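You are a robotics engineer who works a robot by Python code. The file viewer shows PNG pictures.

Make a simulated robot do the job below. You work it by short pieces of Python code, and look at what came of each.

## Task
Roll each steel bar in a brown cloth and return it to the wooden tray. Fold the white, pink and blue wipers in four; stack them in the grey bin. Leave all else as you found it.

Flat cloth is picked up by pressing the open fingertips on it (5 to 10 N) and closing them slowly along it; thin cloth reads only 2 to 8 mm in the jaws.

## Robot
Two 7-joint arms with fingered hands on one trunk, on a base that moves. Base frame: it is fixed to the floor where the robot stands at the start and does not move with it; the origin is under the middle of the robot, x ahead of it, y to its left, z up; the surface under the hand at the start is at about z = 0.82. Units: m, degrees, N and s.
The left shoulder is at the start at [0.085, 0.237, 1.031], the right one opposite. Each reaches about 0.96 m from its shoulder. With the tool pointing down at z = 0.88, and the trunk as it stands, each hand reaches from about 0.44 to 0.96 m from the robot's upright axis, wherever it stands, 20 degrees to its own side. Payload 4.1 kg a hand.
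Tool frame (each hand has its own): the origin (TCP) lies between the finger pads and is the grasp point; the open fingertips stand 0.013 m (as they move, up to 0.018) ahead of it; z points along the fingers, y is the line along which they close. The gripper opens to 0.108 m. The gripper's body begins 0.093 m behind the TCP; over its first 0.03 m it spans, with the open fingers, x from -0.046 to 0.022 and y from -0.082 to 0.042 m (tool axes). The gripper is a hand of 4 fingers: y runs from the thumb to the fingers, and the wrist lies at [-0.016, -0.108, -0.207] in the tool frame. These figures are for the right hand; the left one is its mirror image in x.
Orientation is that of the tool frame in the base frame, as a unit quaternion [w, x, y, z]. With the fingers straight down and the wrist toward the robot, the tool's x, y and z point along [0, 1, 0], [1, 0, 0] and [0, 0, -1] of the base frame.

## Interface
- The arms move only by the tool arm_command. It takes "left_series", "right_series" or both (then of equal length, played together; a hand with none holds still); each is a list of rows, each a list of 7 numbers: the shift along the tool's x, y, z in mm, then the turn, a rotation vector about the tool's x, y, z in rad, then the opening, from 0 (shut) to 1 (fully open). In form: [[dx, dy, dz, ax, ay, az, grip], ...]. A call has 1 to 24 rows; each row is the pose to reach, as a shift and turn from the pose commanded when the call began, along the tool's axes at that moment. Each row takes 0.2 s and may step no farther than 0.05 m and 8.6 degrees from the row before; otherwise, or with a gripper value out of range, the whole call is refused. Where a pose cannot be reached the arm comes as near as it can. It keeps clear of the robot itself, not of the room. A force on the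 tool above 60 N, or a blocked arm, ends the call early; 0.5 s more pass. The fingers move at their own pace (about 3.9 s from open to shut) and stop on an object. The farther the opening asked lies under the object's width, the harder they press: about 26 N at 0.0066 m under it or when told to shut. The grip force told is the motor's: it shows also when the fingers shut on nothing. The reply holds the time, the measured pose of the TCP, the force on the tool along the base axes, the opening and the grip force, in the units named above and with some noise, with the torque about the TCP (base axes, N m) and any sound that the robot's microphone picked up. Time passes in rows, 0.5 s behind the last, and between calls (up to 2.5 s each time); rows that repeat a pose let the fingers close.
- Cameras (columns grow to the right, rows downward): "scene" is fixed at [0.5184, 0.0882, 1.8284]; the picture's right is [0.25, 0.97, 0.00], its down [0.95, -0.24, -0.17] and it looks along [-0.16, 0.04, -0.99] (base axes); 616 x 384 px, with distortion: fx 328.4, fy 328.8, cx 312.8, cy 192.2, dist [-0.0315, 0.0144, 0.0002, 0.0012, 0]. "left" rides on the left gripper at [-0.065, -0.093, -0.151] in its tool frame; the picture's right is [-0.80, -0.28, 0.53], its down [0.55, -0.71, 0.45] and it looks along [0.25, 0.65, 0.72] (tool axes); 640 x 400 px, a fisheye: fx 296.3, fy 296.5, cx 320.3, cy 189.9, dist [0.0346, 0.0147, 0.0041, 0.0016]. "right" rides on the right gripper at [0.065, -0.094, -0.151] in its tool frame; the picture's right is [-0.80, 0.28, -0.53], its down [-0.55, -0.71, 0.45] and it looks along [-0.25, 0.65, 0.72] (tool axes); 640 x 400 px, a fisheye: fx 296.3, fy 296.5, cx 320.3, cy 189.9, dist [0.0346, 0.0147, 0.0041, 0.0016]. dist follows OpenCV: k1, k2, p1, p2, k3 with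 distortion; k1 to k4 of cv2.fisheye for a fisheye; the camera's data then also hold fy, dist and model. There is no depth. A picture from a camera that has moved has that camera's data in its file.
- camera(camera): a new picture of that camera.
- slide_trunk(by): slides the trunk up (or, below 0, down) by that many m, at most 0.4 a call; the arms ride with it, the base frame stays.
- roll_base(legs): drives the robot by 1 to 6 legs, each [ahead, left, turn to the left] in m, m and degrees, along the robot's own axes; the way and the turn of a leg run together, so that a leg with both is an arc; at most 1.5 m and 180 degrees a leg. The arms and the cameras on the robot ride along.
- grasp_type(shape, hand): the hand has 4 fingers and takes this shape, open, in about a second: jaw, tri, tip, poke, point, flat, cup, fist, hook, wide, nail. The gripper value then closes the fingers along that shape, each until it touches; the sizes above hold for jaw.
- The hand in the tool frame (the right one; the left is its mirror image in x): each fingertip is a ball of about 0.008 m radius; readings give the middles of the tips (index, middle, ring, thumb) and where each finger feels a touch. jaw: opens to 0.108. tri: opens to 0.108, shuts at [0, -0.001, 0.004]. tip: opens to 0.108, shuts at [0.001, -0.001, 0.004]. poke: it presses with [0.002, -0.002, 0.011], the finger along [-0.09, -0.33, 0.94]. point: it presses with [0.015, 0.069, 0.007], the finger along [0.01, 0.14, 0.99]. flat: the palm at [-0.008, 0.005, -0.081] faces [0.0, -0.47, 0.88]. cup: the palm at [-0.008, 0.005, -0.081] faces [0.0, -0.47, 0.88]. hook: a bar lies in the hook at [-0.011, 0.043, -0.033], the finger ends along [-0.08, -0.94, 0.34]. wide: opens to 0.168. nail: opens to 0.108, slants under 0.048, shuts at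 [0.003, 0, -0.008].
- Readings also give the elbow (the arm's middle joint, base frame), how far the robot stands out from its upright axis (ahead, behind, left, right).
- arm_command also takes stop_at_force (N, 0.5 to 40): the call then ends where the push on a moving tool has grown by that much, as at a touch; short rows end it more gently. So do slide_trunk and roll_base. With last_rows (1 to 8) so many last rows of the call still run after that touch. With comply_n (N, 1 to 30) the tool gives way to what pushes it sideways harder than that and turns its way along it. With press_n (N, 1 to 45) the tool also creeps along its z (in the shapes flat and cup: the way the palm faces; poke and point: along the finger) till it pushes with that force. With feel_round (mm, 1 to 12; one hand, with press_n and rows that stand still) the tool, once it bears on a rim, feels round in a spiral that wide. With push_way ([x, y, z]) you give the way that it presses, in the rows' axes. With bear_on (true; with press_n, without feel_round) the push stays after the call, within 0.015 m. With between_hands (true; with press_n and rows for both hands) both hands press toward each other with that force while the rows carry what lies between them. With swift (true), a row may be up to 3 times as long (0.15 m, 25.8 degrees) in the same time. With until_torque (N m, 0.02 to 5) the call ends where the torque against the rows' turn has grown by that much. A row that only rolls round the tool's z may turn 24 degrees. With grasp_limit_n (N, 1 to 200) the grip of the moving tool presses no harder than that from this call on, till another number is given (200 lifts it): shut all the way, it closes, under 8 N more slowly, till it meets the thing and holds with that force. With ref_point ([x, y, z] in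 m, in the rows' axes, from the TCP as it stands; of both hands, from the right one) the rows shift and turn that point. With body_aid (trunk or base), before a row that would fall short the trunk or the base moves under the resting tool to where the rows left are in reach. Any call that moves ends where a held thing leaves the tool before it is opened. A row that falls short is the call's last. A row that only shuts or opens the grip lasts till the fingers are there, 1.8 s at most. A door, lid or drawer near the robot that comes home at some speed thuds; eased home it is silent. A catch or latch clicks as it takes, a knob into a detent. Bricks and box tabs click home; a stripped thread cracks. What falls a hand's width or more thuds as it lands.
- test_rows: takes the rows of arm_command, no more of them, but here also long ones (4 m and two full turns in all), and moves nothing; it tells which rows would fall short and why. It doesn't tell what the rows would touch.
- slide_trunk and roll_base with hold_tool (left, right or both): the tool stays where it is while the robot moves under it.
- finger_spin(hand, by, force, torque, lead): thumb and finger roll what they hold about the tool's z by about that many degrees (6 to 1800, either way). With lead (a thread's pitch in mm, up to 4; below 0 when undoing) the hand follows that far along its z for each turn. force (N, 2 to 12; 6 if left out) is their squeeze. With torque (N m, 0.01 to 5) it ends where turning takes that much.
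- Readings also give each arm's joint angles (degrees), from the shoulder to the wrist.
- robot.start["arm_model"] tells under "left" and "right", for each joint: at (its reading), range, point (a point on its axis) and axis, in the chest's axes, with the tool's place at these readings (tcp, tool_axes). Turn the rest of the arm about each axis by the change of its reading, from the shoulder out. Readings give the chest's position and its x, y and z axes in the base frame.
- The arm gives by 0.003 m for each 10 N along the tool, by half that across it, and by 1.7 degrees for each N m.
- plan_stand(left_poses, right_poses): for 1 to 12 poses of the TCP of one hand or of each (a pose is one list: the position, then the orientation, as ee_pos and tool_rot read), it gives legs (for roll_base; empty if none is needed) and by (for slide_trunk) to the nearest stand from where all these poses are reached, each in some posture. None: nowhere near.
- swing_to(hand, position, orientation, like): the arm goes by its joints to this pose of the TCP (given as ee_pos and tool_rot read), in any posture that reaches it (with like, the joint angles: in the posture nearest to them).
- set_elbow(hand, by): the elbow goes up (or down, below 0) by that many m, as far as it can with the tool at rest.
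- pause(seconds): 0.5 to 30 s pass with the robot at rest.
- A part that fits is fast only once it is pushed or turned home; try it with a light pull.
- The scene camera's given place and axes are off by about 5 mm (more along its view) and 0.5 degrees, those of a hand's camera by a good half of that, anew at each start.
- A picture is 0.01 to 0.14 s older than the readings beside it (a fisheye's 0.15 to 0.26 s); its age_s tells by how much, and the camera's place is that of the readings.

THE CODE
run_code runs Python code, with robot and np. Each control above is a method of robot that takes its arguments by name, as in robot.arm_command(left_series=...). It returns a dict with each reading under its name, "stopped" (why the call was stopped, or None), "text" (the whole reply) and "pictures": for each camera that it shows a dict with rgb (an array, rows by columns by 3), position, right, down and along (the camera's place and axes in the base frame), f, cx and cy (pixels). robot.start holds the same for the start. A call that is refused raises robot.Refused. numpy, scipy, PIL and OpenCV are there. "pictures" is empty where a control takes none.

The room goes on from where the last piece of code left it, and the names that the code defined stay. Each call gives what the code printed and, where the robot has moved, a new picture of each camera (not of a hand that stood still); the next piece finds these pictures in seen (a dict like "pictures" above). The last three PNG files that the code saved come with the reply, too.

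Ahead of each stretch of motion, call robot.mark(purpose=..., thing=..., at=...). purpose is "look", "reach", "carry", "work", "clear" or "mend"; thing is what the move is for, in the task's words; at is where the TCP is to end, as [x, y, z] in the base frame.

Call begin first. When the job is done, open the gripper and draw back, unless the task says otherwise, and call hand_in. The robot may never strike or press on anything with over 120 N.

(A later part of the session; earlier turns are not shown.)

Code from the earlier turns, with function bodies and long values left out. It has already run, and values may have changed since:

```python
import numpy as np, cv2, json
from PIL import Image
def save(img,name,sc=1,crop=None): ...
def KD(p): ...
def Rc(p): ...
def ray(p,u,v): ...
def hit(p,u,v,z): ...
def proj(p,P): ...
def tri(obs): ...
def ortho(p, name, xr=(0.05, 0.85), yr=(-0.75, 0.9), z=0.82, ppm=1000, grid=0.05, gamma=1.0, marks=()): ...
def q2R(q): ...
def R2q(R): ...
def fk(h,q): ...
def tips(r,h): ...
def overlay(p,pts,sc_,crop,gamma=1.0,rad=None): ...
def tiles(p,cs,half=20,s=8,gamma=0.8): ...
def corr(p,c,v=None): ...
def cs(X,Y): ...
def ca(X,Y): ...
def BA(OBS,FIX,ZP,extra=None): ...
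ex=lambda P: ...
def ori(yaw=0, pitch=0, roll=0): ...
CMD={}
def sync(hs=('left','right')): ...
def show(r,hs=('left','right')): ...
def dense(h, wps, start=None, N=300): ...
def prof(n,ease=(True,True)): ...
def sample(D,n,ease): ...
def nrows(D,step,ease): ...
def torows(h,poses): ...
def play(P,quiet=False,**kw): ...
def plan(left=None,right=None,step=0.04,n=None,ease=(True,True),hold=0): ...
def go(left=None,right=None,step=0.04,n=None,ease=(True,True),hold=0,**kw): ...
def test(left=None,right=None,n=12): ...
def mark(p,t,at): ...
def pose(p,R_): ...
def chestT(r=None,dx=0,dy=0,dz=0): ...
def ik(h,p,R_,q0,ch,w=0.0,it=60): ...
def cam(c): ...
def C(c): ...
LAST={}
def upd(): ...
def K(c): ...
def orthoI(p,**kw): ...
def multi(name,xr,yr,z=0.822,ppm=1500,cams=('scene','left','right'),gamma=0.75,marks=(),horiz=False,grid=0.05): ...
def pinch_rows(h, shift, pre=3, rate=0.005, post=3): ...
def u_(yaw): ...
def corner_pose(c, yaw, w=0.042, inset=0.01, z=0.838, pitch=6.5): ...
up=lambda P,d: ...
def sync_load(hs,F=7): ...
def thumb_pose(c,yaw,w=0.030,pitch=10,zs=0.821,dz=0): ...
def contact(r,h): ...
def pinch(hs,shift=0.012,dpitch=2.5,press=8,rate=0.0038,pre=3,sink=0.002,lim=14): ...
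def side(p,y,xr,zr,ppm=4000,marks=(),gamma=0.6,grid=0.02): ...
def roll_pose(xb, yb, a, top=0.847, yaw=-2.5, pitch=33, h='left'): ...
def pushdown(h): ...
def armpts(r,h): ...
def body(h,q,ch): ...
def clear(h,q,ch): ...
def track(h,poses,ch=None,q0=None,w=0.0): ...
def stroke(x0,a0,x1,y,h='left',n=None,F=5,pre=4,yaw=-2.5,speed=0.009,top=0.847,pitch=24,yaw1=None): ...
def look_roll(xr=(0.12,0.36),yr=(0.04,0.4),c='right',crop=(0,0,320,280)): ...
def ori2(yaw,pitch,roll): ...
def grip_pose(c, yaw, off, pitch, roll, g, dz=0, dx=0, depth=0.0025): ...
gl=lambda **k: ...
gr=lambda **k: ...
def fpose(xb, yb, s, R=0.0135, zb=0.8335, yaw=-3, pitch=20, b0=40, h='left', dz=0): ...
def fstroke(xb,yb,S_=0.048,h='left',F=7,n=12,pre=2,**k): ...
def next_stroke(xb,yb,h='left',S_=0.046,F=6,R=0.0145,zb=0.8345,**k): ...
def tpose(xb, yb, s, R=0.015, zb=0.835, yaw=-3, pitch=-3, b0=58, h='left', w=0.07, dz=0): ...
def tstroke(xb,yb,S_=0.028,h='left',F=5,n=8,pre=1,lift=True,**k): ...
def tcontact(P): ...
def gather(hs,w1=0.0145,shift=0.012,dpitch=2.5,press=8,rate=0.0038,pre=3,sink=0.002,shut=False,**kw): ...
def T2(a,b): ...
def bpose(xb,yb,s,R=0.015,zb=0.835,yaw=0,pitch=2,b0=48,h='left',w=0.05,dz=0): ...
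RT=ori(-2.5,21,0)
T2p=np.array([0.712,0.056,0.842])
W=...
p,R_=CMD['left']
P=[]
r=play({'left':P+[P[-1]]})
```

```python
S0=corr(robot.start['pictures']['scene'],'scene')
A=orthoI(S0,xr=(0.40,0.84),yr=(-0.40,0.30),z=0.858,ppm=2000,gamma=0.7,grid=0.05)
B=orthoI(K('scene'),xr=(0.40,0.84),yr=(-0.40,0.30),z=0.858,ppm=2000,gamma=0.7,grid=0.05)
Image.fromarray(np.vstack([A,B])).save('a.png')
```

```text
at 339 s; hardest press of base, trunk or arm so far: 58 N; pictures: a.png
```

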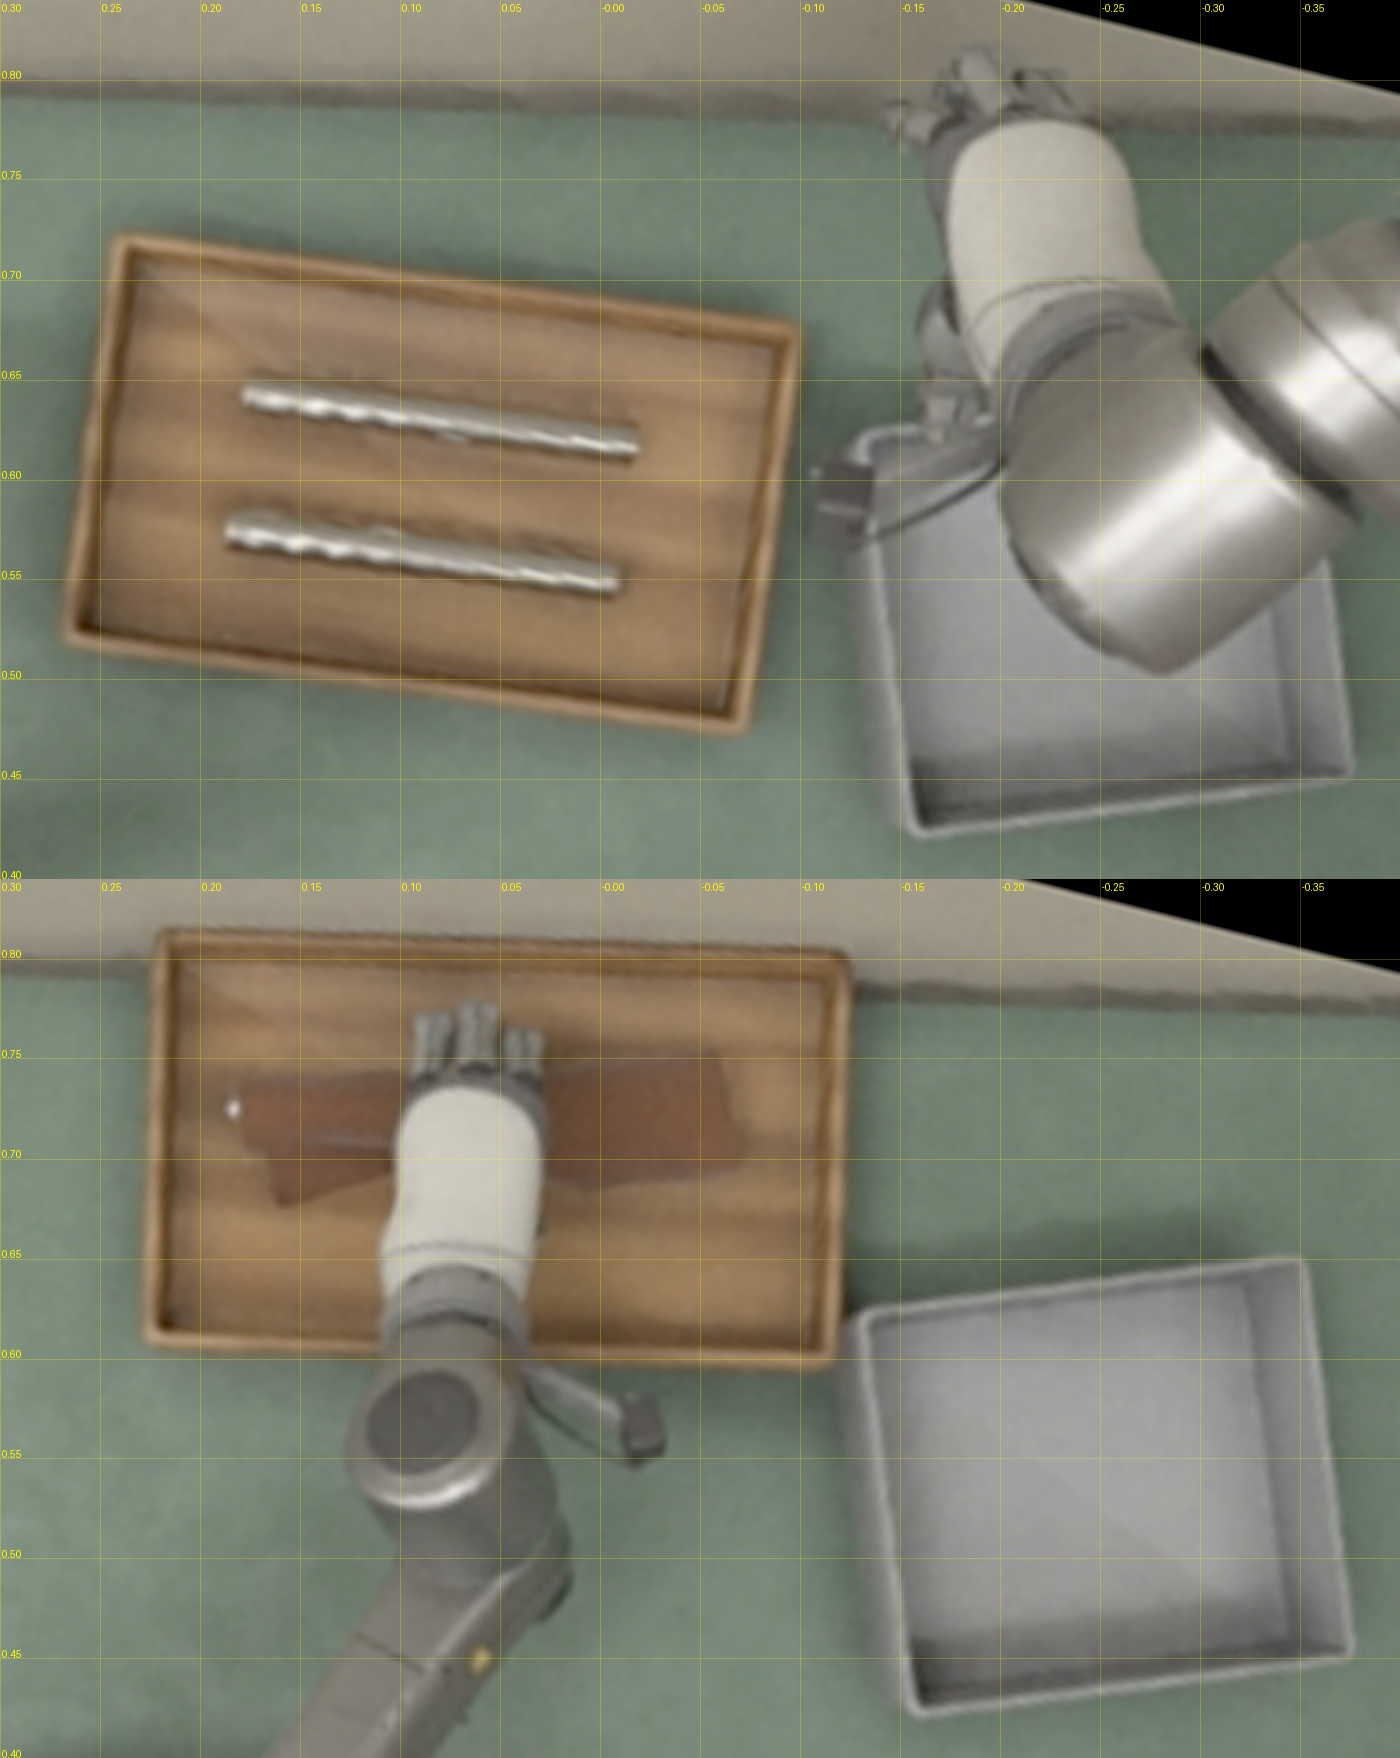

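```python
sync(['left']); p,R_=CMD['left']
A=np.array([0.6035,0.053,0.848]); RA=ori(-2,0,-4); B=np.array([0.497,0.096,0.8485]); RB=ori(-7.7,0,-4)
mark('mend','wooden tray',A)
W=[(p+[-0.008,0,0.022],ori(-2.4,19),0.46),(np.array([0.66,0.055,0.895]),ori(-2,9,-2),0.44),(A+[0.002,0,0.036],RA,0.40),(A,RA,0.36)]
r=go(left=W,step=0.022,quiet=True); print(r['stopped'],r['left_contact_force'])
r=play({'left':[(A,RA,g) for g in(0.29,0.22,0.15)]+[(A,RA,0.0)]*2})
if not r['stopped'] and 0.003<r['left_gripper_width']<0.02:
    mark('mend','wooden tray',B)
    r=go(left=[(A*0.75+B*0.25+[0,0.005,0],ori(-2.8,0,-4),0.0),(B,RB,0.0)],n=16,hold=1)
for c in ['scene','left']: LAST[c]=cam(c)
A_=orthoI(S0,xr=(0.44,0.78),yr=(-0.20,0.30),z=0.858,ppm=2400,gamma=0.7,grid=0.05)
B_=orthoI(K('scene'),xr=(0.44,0.78),yr=(-0.20,0.30),z=0.858,ppm=2400,gamma=0.7,grid=0.05)
Image.fromarray(np.vstack([A_,B_])).save('a.png')
Image.fromarray(overlay(K('left'),[],3,(100,0,580,400),0.7)).save('b.png')
```

```text
None [1.6, 2.3, 0.6]
t 344.6 stopped: None | base [-0.2226, 0.0707, -0.7] chest z 1.1331
  left [0.6018, 0.0542, 0.8481] yaw/pitch/roll [-2.1 -0.1 -4.1] F [3.4, 2.3, 0.4] T [-0.3, 0.14, -0.16] w 0.0104 gf 26.1 elb [0.24, 0.323, 1.06] q [74.5, 21.4, -70.7, 65.2, 45.9, -62.6, 66.0]
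  * left_mean force [2.01, 2.24, 0.53]
  * left_touch [[-0.009, 0.0071, 0.0033], [0.0096, 0.0073, 0.0028], [0.0282, 0.0071, 0.0005], [-0.0014, -0.0008, 0.0016]]
  * right_mean force [-1.53, 0.4, -1.2]
  * left joints allow a turn about the tool's z of [60.0, -50.0]
  * hardest press of base, trunk or arm so far 58 N
  * stops so far 1
t 348.5 stopped: None | base [-0.2226, 0.0707, -0.7] chest z 1.1331
  left [0.4955, 0.0971, 0.8484] yaw/pitch/roll [-7.9 -0.1 -4. ] F [7.6, 1.0, -0.4] T [-0.19, 0.36, -0.2] w 0.0092 gf 26.2 elb [0.211, 0.436, 1.044] q [66.5, 36.9, -70.1, 98.1, 40.5, -70.0, 73.4]
  * left_touch [[-0.0087, 0.0071, 0.0031], [0.0095, 0.0071, 0.0044], [0.0272, 0.0072, -0.0003], [-0.0022, -0.0015, 0.0011]]
  * left joints allow a turn about the tool's z of [120.0, -120.0]
  * hardest press of base, trunk or arm so far 58 N
  * stops so far 1
at 349 s; hardest press of base, trunk or arm so far: 58 N; pictures: scene, left, a.png, b.png
```

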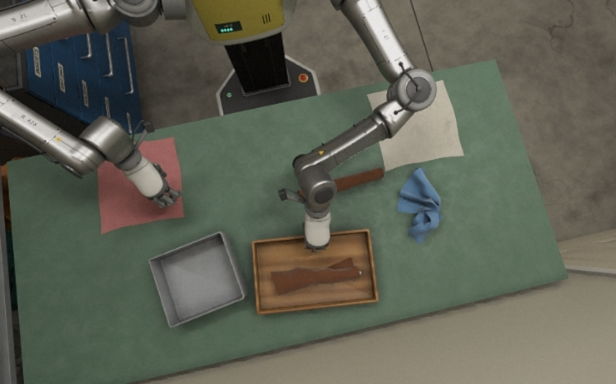

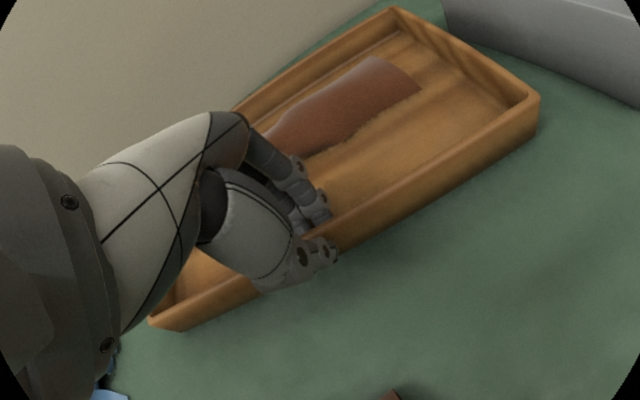

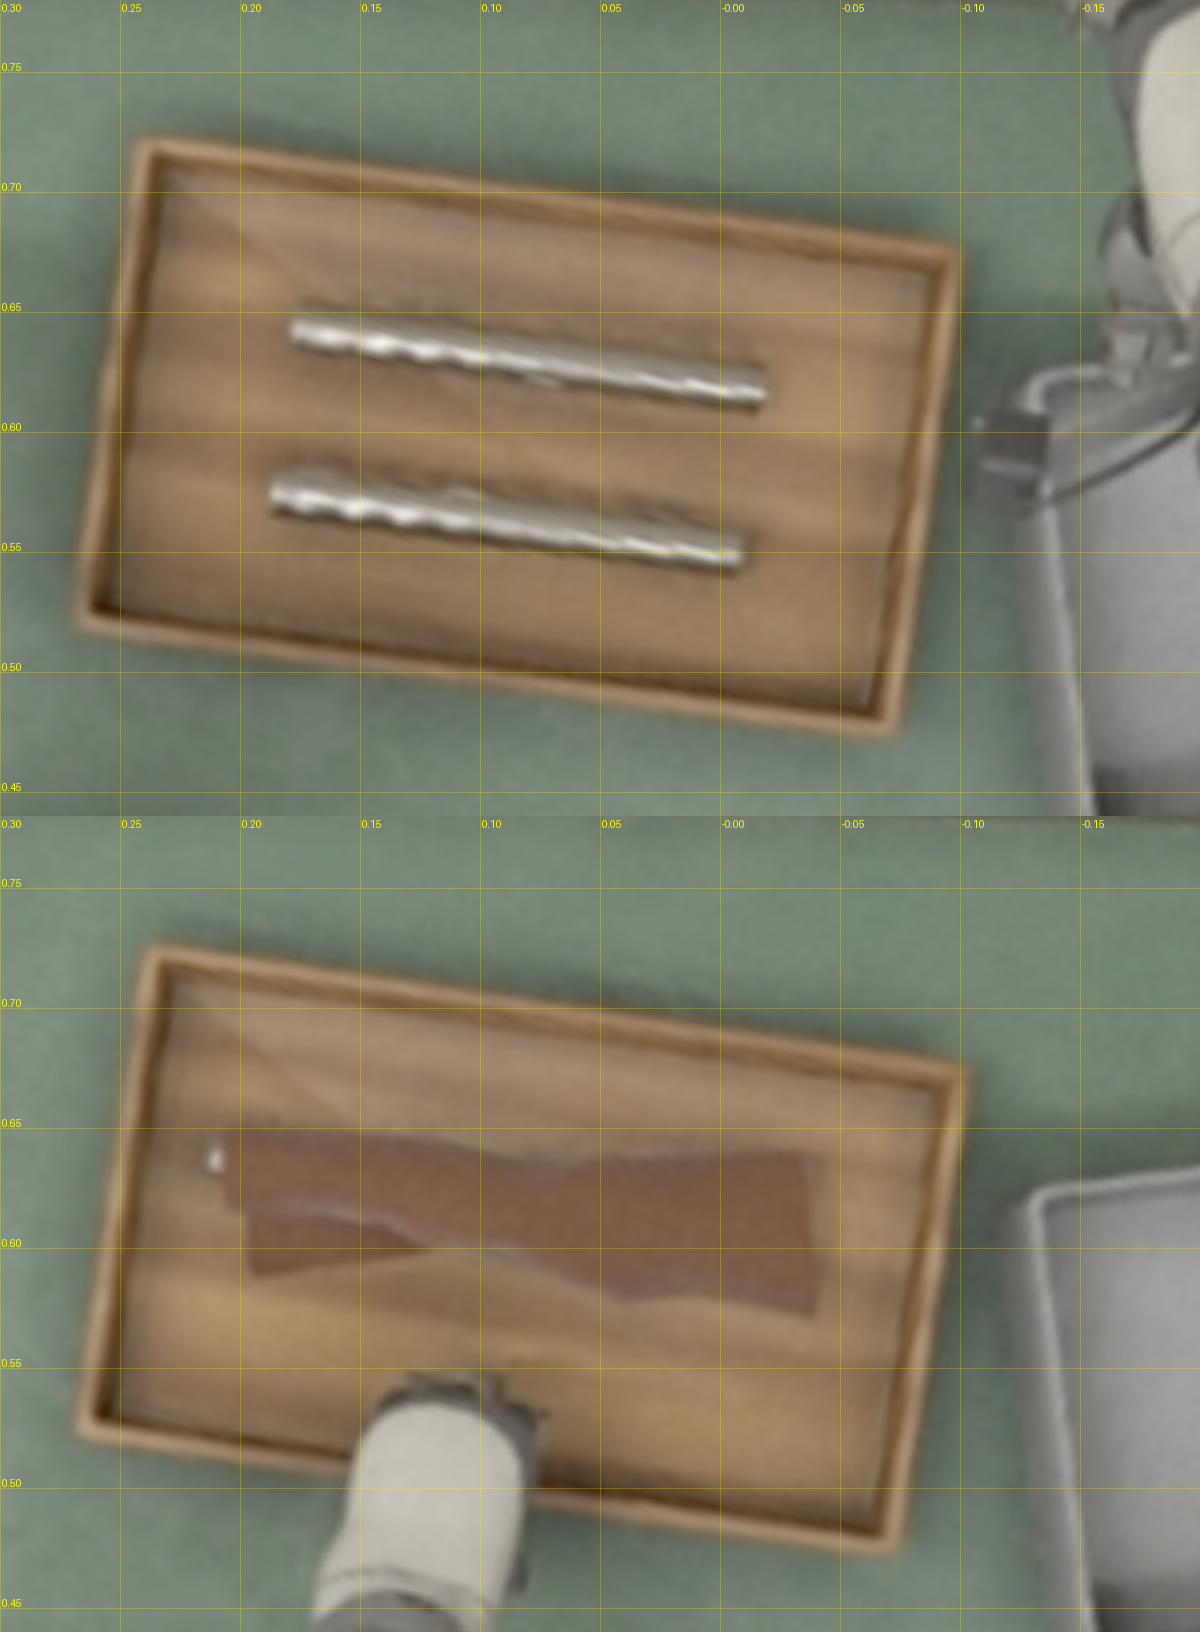

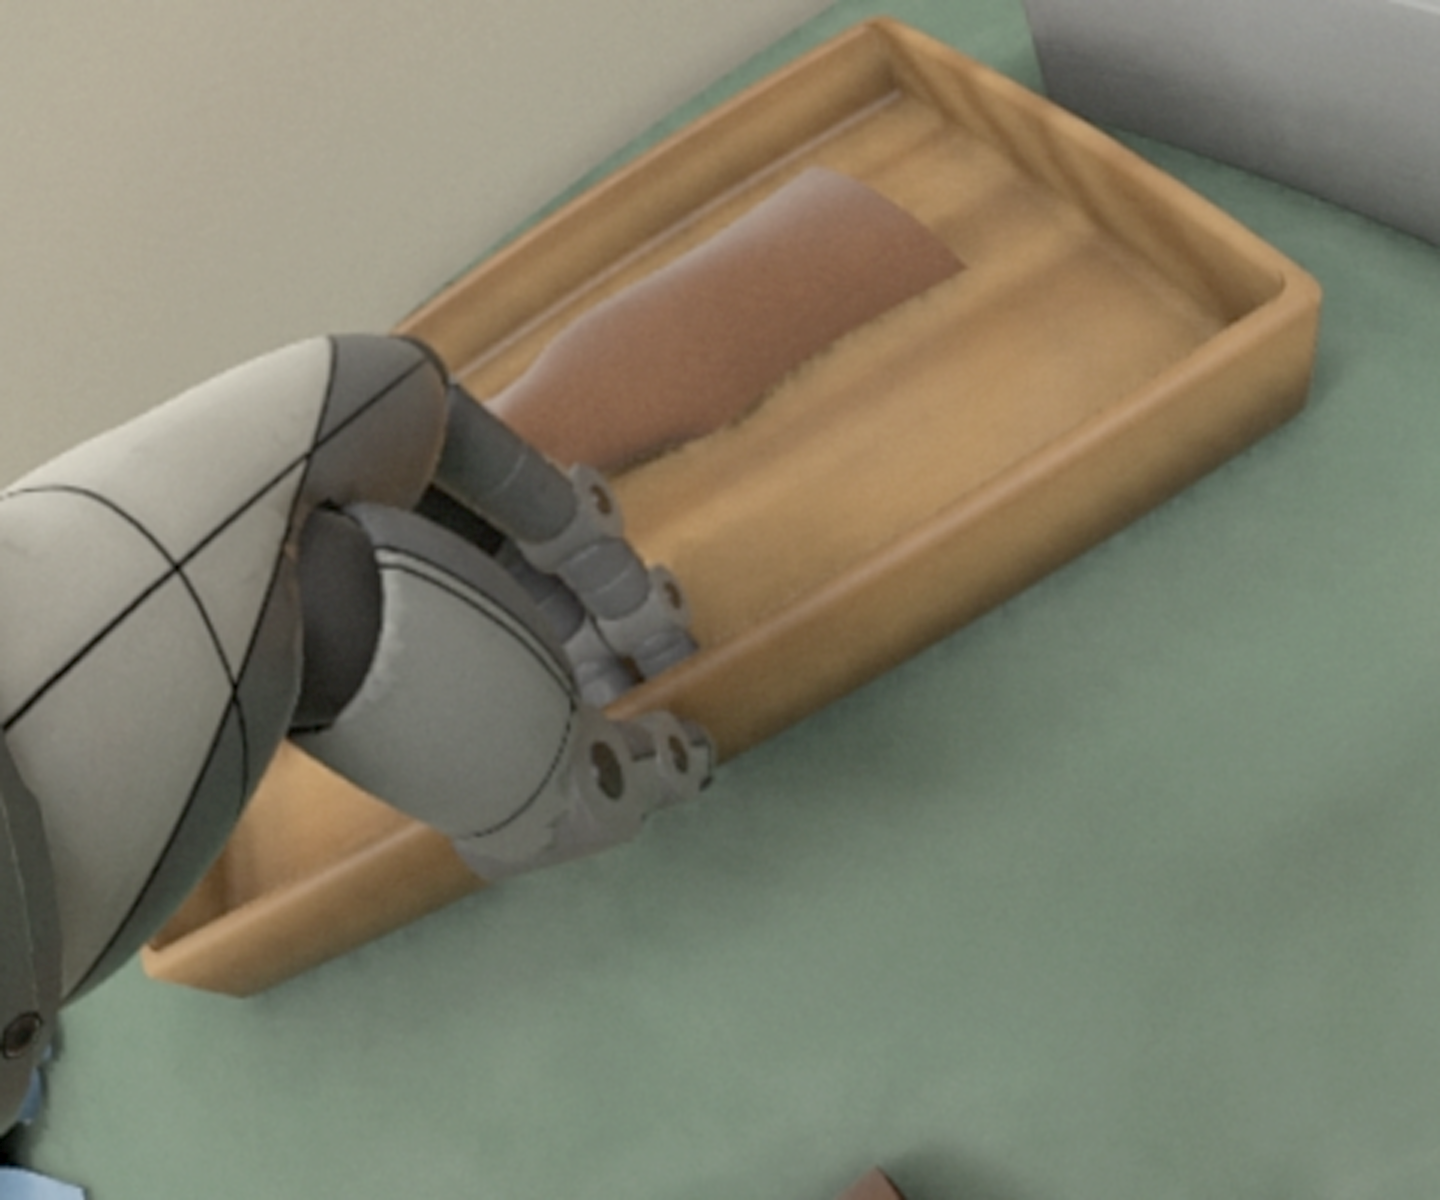

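```python
sync(['left']); p,R_=CMD['left']
def thumb_at(c,yaw,pitch,roll,w,h='left'):
    R_=ori(yaw,pitch,roll); return np.array(c,float)-R_@np.array([0.002 if h=='left' else -0.002,-(w/2+0.008),0.002]),R_,w/0.108
ax=-u_(82.3)
E=np.array([0.633,0.2145,0.0])
a0=thumb_at(E-ax*0.011+[0,0,0.885],-25,10,-8,0.035)
a1=thumb_at(E-ax*0.010+[0,0,0.852],-25,10,-8,0.035)
a2=thumb_at(E-ax*0.007+[0,0,0.843],-25,10,-8,0.035)
a3=thumb_at(E+ax*0.010+[0,0,0.842],-25,10,-10,0.035)
mark('clear','wooden tray',p+[0,0,0.04])
r=play({'left':[(p,R_,0.17),(p,R_,0.24),(p+[0,0,0.004],R_,0.30)]},quiet=True)
mark('mend','steel bar in brown cloth',a3[0])
W=[(p+[0.004,0.004,0.032],R_,0.32),(np.array([0.58,0.165,0.897]),ori(-17,6,-6),0.324),a0]
track('left',W+[a1,a2,a3])
r=go(left=W,step=0.03)
print(tips(r,'left').round(4))
for c in ['scene','left']: LAST[c]=cam(c)
Image.fromarray(overlay(K('left'),[E+[0,0,0.8435]],3,(100,0,580,400),0.7)).save('b.png')
```

```text
left [0.5   0.101 0.88 ] err 0.0000 [ 69.  38. -68.  99.  44. -72.  72.] elb [0.22 0.44 1.06] clear (0.148, 'tray') (0.168, 'tray')
  left [0.58  0.165 0.897] err 0.0000 [ 69.  43. -66.  87.  52. -53.  52.] elb [0.21 0.46 1.07] clear (0.161, 'tray') (0.162, 'tray')
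  left [0.656 0.214 0.892] err 0.0000 [ 72.  39. -65.  63.  75. -41.  19.] elb [0.22 0.44 1.08] clear (0.15, 'tray') (0.15, 'tray')
  left [0.656 0.213 0.859] err 0.0000 [ 70.  37. -65.  61.  74. -38.  18.] elb [0.22 0.43 1.07] clear (0.117, 'tray') (0.117, 'tray')
  left [0.656 0.21  0.85 ] err 0.0000 [ 70.  37. -66.  61.  74. -37.  18.] elb [0.22 0.43 1.06] clear (0.108, 'tray') (0.108, 'tray')
  left [0.654 0.193 0.849] err 0.0000 [ 70.  35. -65.  60.  74. -37.  19.] elb [0.23 0.42 1.06] clear (0.108, 'tray') (0.108, 'tray')
t 353.3 stopped: None | base [-0.2226, 0.0707, -0.7] chest z 1.133
  left [0.6558, 0.2141, 0.8912] yaw/pitch/roll [-25.   10.1  -8.2] F [1.5, 2.6, 1.0] T [-0.44, 0.2, -0.28] w 0.0348 gf 0.0 elb [0.219, 0.439, 1.084] q [71.6, 38.9, -63.8, 63.5, 74.0, -40.8, 18.7]
  * left joints allow a turn about the tool's z of [30.0, -90.0]
  * hardest press of base, trunk or arm so far 58 N
  * stops so far 1
[[0.6748 0.1946 0.8924]
 [0.6837 0.2124 0.8904]
 [0.6905 0.2287 0.8902]
 [0.6343 0.2255 0.8844]]
at 353 s; hardest press of base, trunk or arm so far: 58 N; pictures: scene, left, b.png
```

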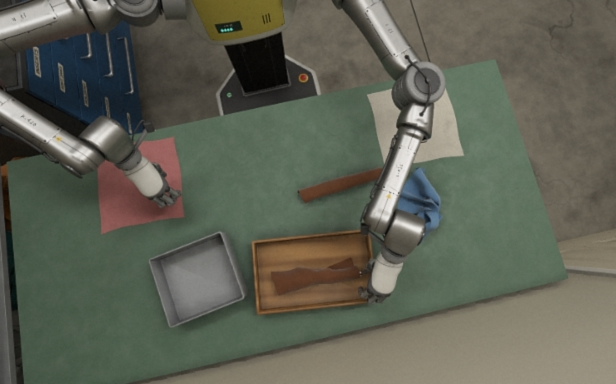

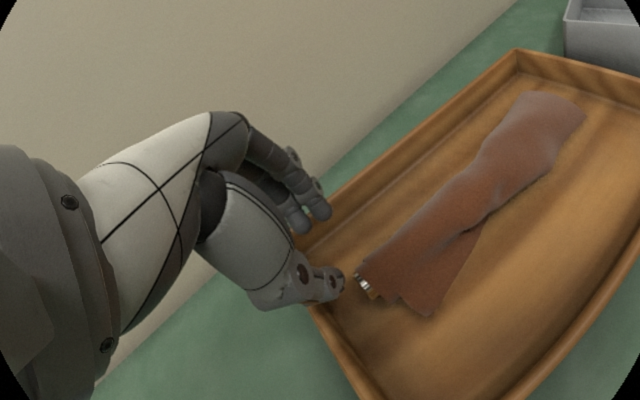

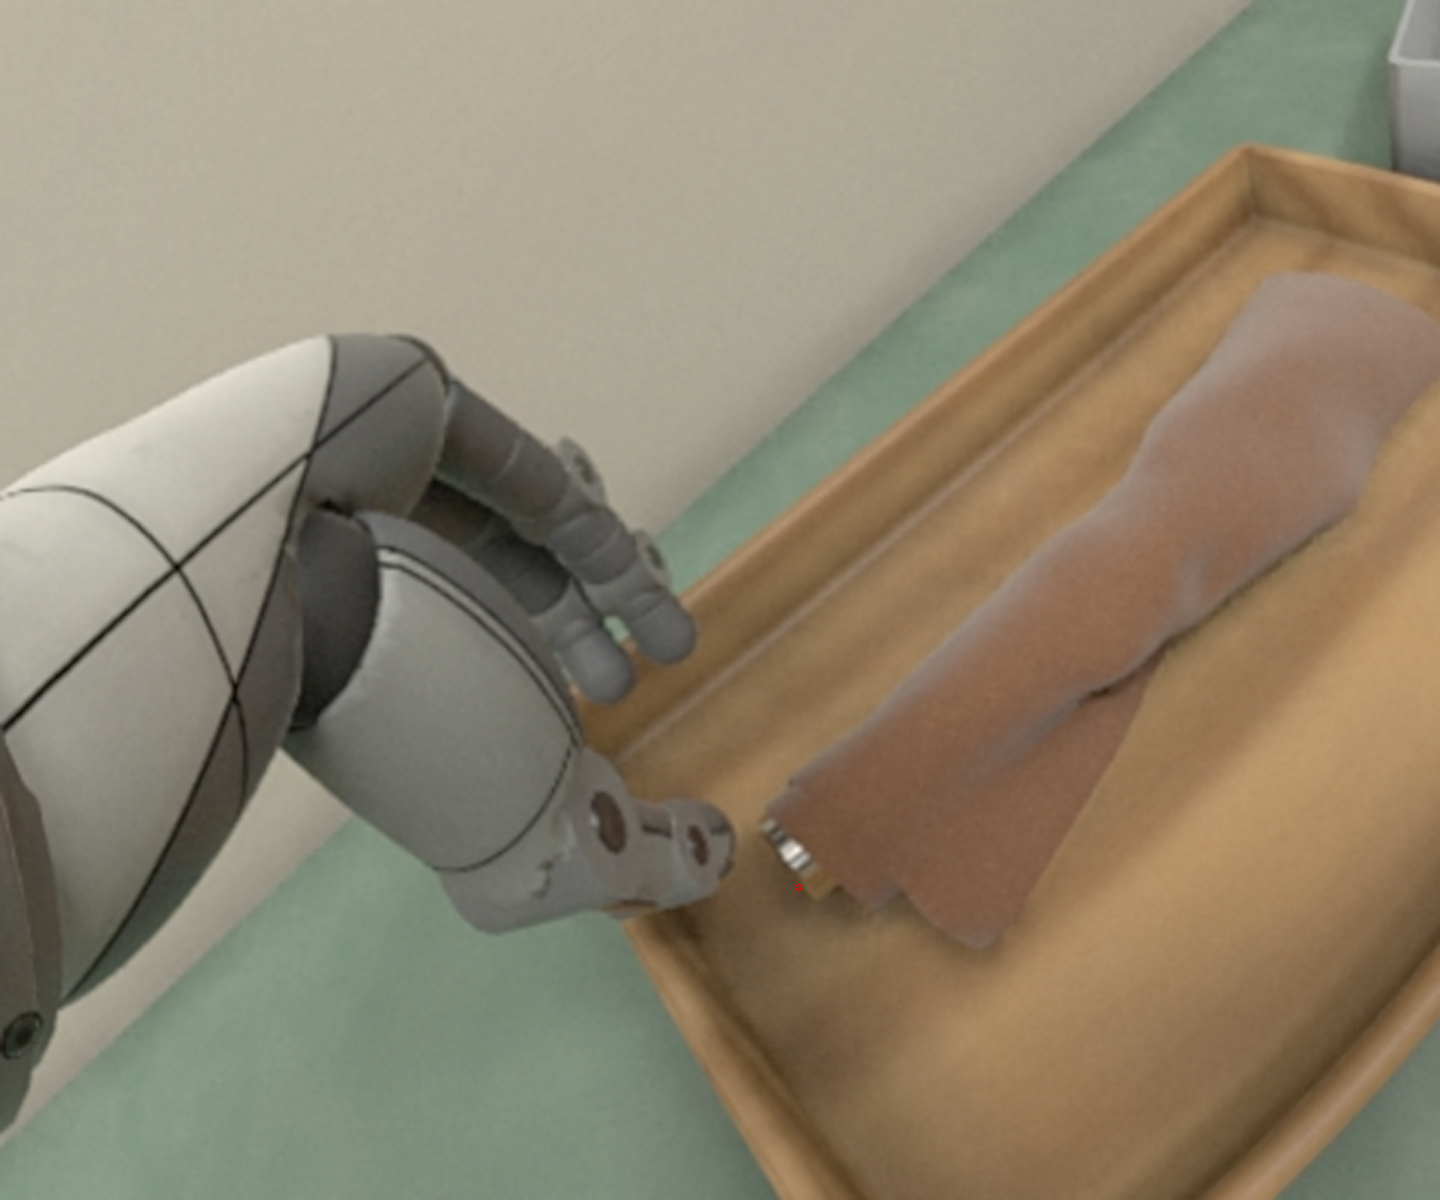

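```python
E=np.array([0.636,0.2125,0.0])
a0b=thumb_at(E-ax*0.011+[0,0,0.868],-33,15,-8,0.035)
a1=thumb_at(E-ax*0.0105+[0,0,0.852],-35,16,-8,0.035)
a2=thumb_at(E-ax*0.008+[0,0,0.843],-35,16,-8,0.035)
a3=thumb_at(E+ax*0.009+[0,0,0.842],-35,16,-12,0.035)
r=go(left=[a0b,a1,a2],n=6,quiet=True); print(r['stopped'],r['left_contact_force'],r.get('left_touch'))
r=go(left=[a3],n=7); print(tips(r,'left').round(4))
for c in ['scene','left']: LAST[c]=cam(c)
Image.fromarray(overlay(K('left'),[E+[0,0,0.8435]],3,(160,0,640,400),0.7)).save('b.png')
Image.fromarray(orthoI(K('scene'),xr=(0.44,0.78),yr=(-0.20,0.30),z=0.858,ppm=2400,gamma=0.7,grid=0.05)).save('a.png')
```

```text
None [0.3, 2.3, 1.1] None
t 357.4 stopped: None | base [-0.2226, 0.0707, -0.7] chest z 1.133
  left [0.6533, 0.1902, 0.8509] yaw/pitch/roll [-35.1  16.2 -11.8] F [0.8, 5.3, 2.5] T [-0.24, 0.19, -0.27] w 0.0347 gf 0.1 elb [0.218, 0.422, 1.05] q [67.2, 34.7, -57.0, 56.9, 88.3, -36.3, -5.3]
  * left_touch [None, None, None, [-0.0035, -0.023, 0.005]]
  * left joints allow a turn about the tool's z of [0.0, 0.0]
  * hardest press of base, trunk or arm so far 58 N
  * stops so far 1
[[0.6688 0.1683 0.8554]
 [0.6806 0.1842 0.8521]
 [0.6899 0.1992 0.8507]
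 [0.6337 0.2042 0.841 ]]
at 358 s; hardest press of base, trunk or arm so far: 58 N; pictures: scene, left, b.png, a.png
```

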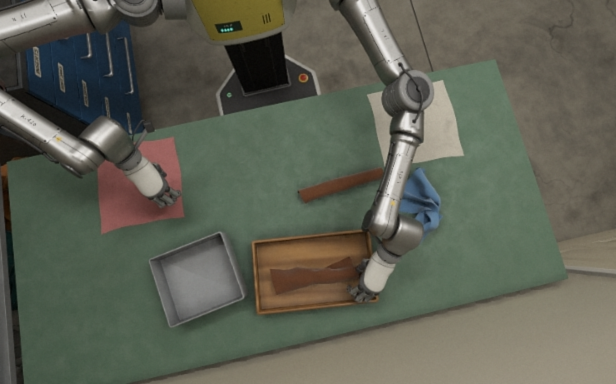

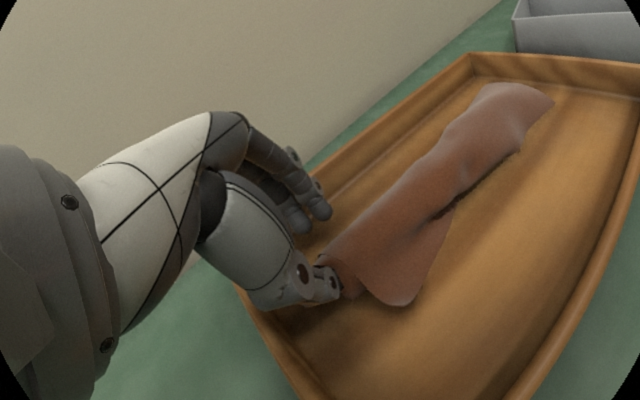

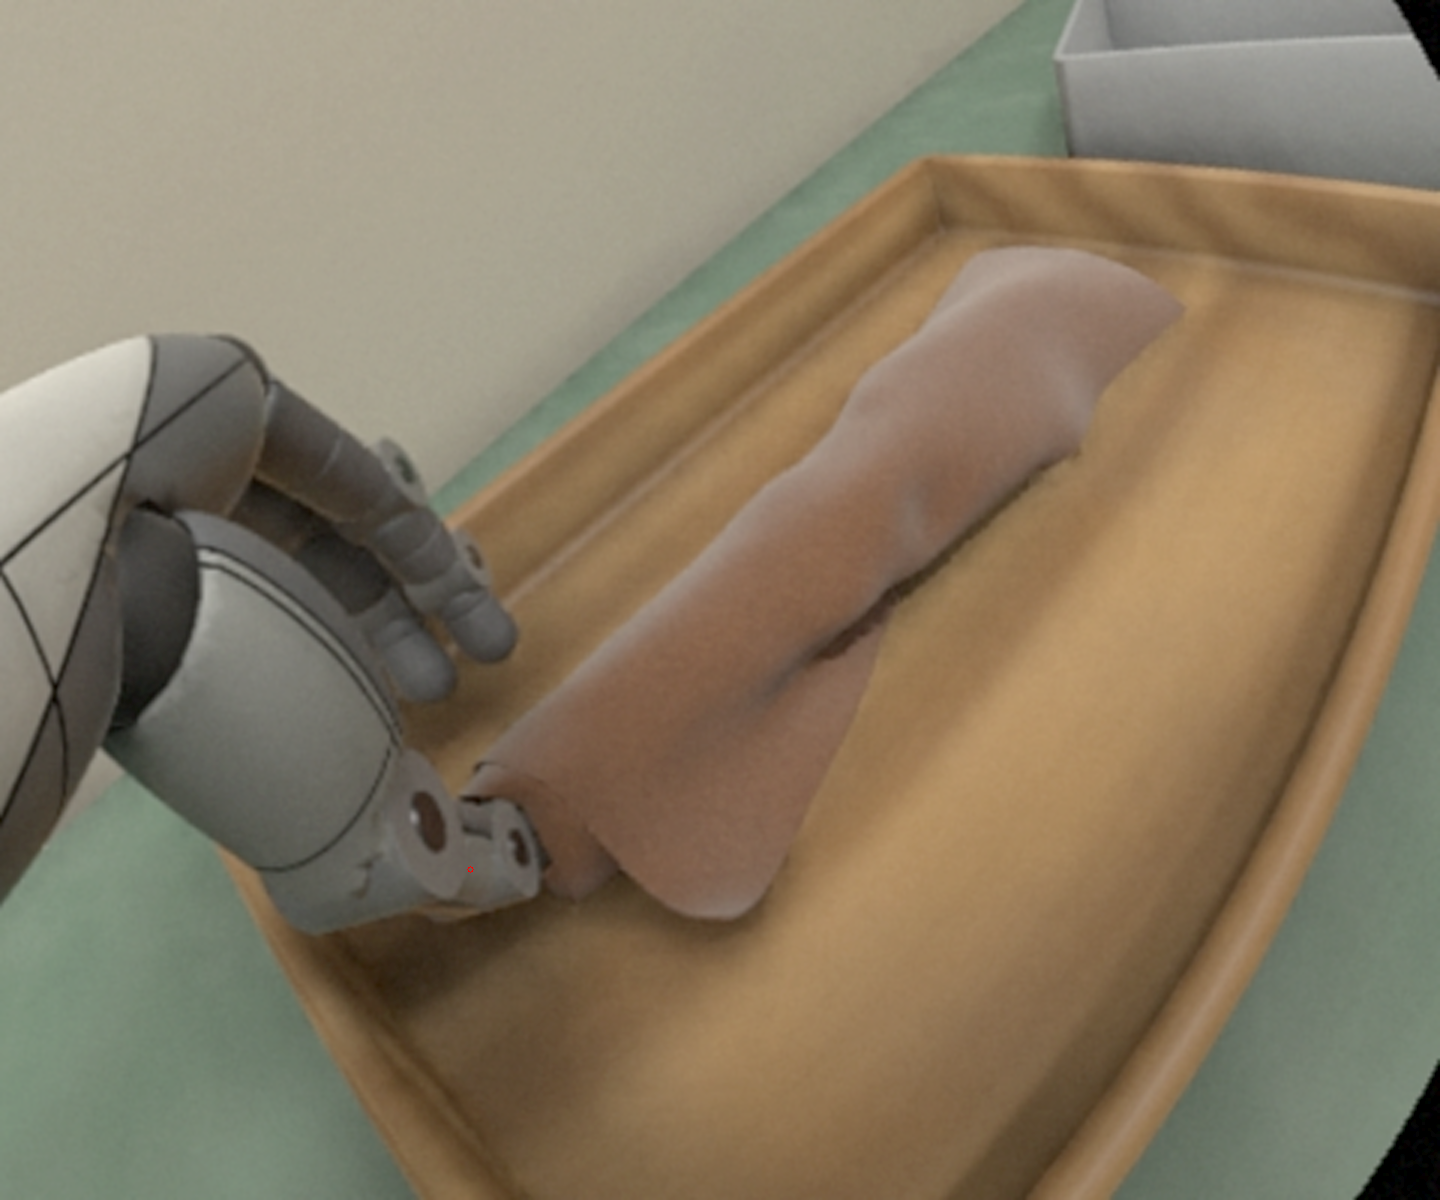

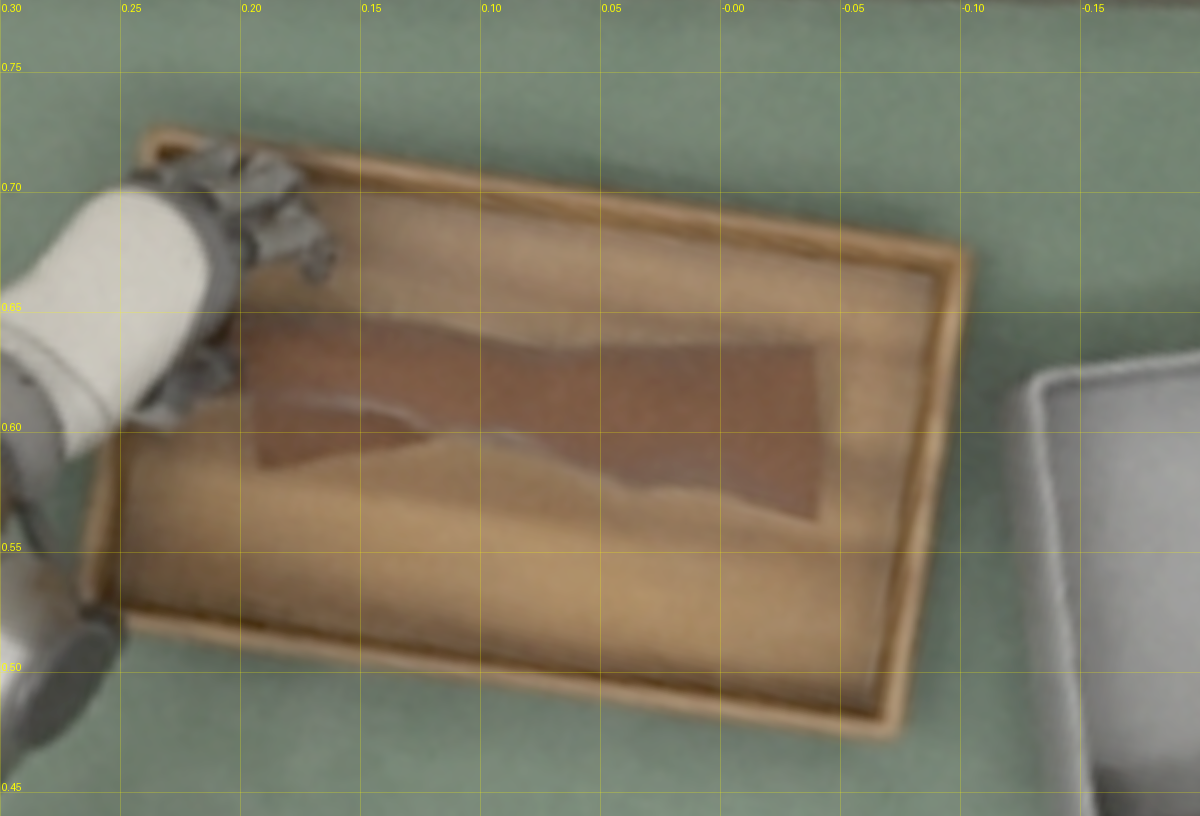

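```python
a4=thumb_at(E+ax*0.016+[0.001,0,0.8415],-35,16,-13,0.035)
b1=thumb_at(E+ax*0.000+[0.0,0,0.848],-34,16,-11,0.035)
b2=thumb_at(E-ax*0.004+[-0.002,0,0.878],-28,12,-7,0.04)
kw=dict(yaw=-7.7,w=0.06,R=0.016,zb=0.8435,pitch=7)
p0=tpose(0.617,0.095,0,**kw)
r=go(left=[a4],n=4,quiet=True); print(r['left_contact_force'])
W=[b1,b2,(np.array([0.64,0.15,0.895]),ori(-15,8,-2),0.5),(p0[0]+[-0.002,0.002,0.026],p0[1],p0[2])]
track('left',W)
mark('mend','steel bar rolled in brown cloth',W[-1][0])
r=go(left=W,step=0.022)
for c in ['scene','left']: LAST[c]=cam(c)
multi('c.png',(0.52,0.74),(-0.12,0.28),z=0.842,ppm=3000,gamma=0.6,horiz=False,grid=0.02,cams=('scene','left'))
```

```text
[1.4, 5.4, 2.5]
  left [0.656 0.199 0.857] err 0.0000 [ 67.  36. -58.  58.  87. -36.  -3.] elb [0.22 0.43 1.05] clear (0.101, 'tray') (0.105, 'tray')
  left [0.658 0.203 0.886] err 0.0000 [ 71.  38. -63.  63.  74. -39.  15.] elb [0.22 0.43 1.07] clear (0.111, 'tray') (0.139, 'tray')
  left [0.64  0.15  0.895] err 0.0000 [ 73.  34. -68.  70.  50. -51.  47.] elb [0.23 0.4  1.08] clear (0.142, 'tray') (0.148, 'tray')
  left [0.63  0.091 0.89 ] err 0.0000 [ 75.  26. -70.  68.  43. -59.  60.] elb [0.24 0.35 1.07] clear (0.139, 'tray') (0.139, 'tray')
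t 362.7 stopped: None | base [-0.2226, 0.0707, -0.7] chest z 1.1327
  left [0.6297, 0.0913, 0.8901] yaw/pitch/roll [-7.6  6.8 -0. ] F [-0.3, 0.5, 0.4] T [-0.23, 0.01, 0.1] w 0.0595 gf 0.1 elb [0.241, 0.354, 1.079] q [75.9, 26.6, -71.2, 67.9, 43.2, -58.6, 60.5]
  * left joints allow a turn about the tool's z of [60.0, -60.0]
  * hardest press of base, trunk or arm so far 58 N
  * stops so far 1
at 363 s; hardest press of base, trunk or arm so far: 58 N; pictures: scene, left, c.png
```

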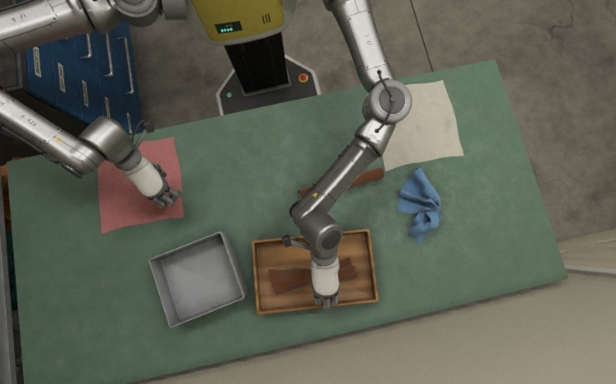

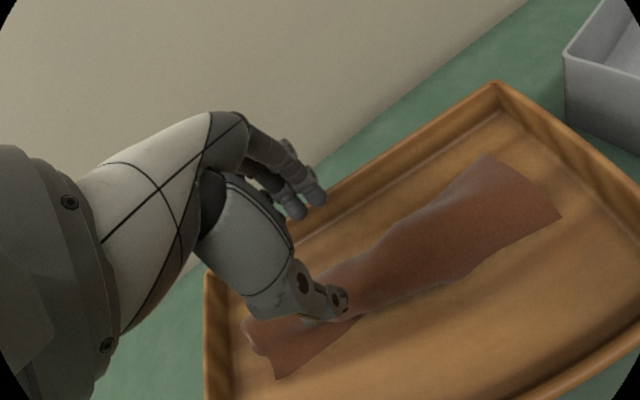

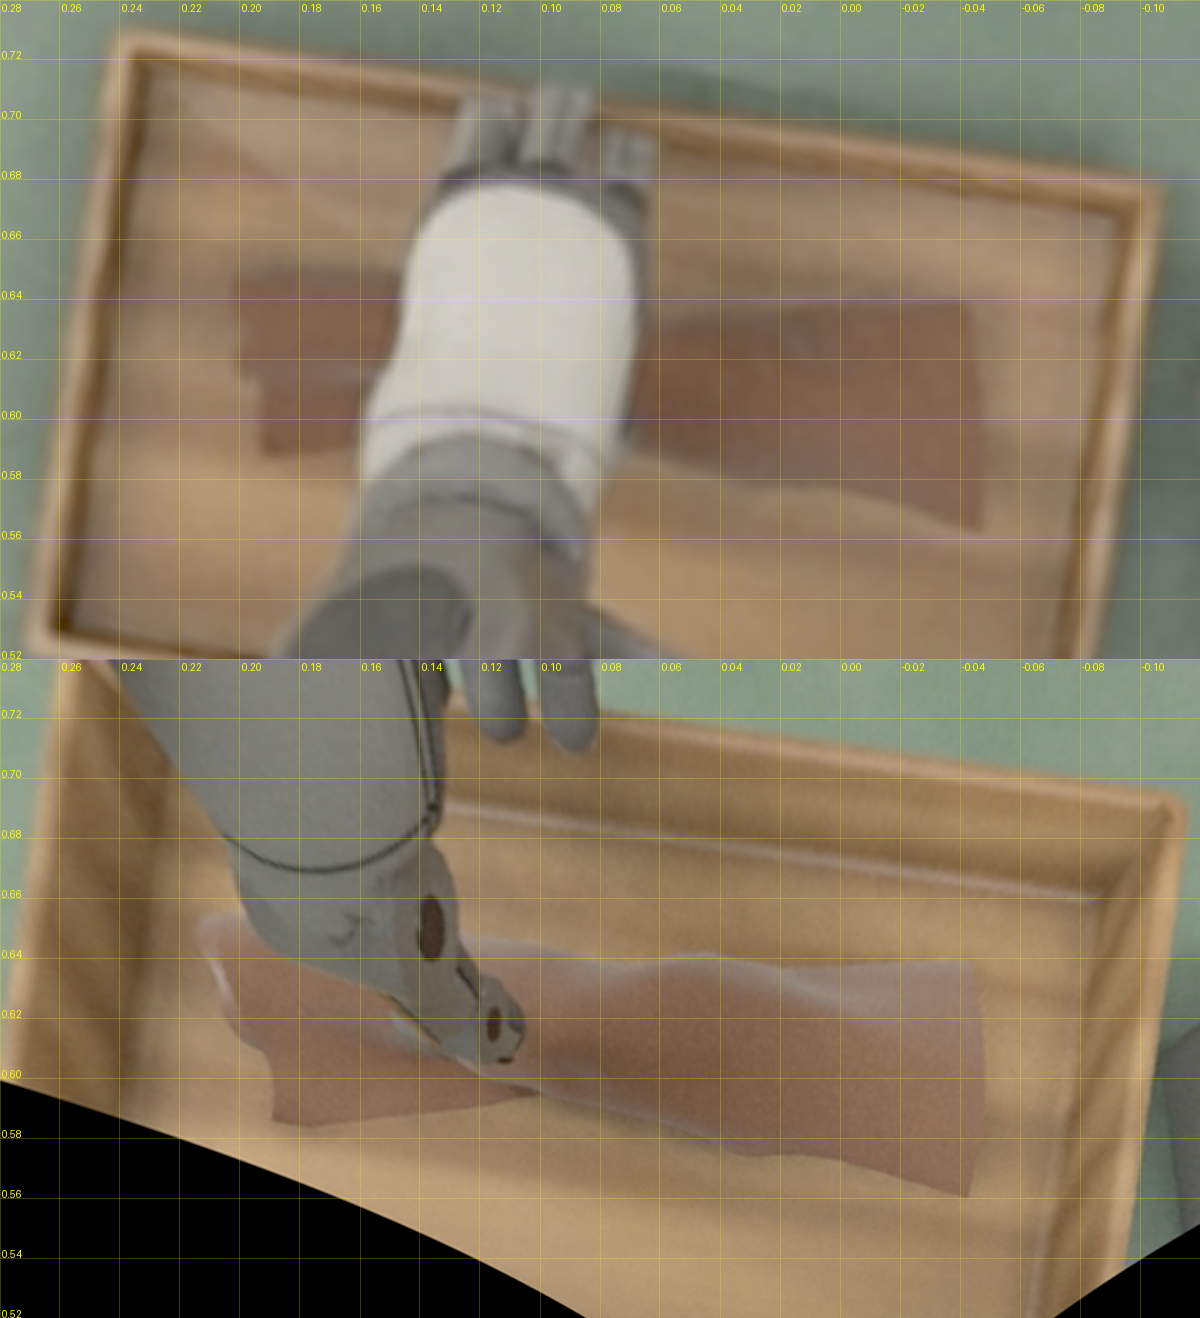

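```python
mark('work','steel bar rolled in brown cloth',tpose(0.617,0.095,0.033,**kw)[0])
go(left=[(p0[0]+[-0.001,0,0.001],p0[1],p0[2])],n=3,quiet=True)
r=tstroke(0.617,0.095,S_=0.033,lift=False,n=9,**kw); print(tips(r,'left').round(4))
for c in ['scene','left']: LAST[c]=cam(c)
multi('c.png',(0.52,0.74),(-0.12,0.28),z=0.842,ppm=3000,gamma=0.6,horiz=False,grid=0.02,cams=('scene','left'))
Image.fromarray(overlay(K('left'),[],3,(160,0,640,400),0.7)).save('b.png')
```

```text
t 366.2 stopped: None | base [-0.2226, 0.0707, -0.7] chest z 1.1328
  left [0.6945, 0.08, 0.8665] yaw/pitch/roll [-7.6  7.1  0.1] F [-7.3, 2.8, 7.2] T [-0.28, -0.06, -0.16] w 0.0592 gf 0.0 elb [0.237, 0.222, 1.085] q [82.2, 8.0, -73.3, 25.8, 58.6, -43.1, 39.0]
  * left_touch [[-0.0041, 0.0397, 0.0121], [0.014, 0.0403, 0.0117], None, None]
  * left joints allow a turn about the tool's z of [10.0, -10.0]
  * hardest press of base, trunk or arm so far 58 N
  * stops so far 1
[[0.7304 0.0673 0.8672]
 [0.735  0.085  0.8676]
 [0.7355 0.1021 0.8705]
 [0.6584 0.0901 0.859 ]]
at 366 s; hardest press of base, trunk or arm so far: 58 N; pictures: scene, left, c.png, b.png
```

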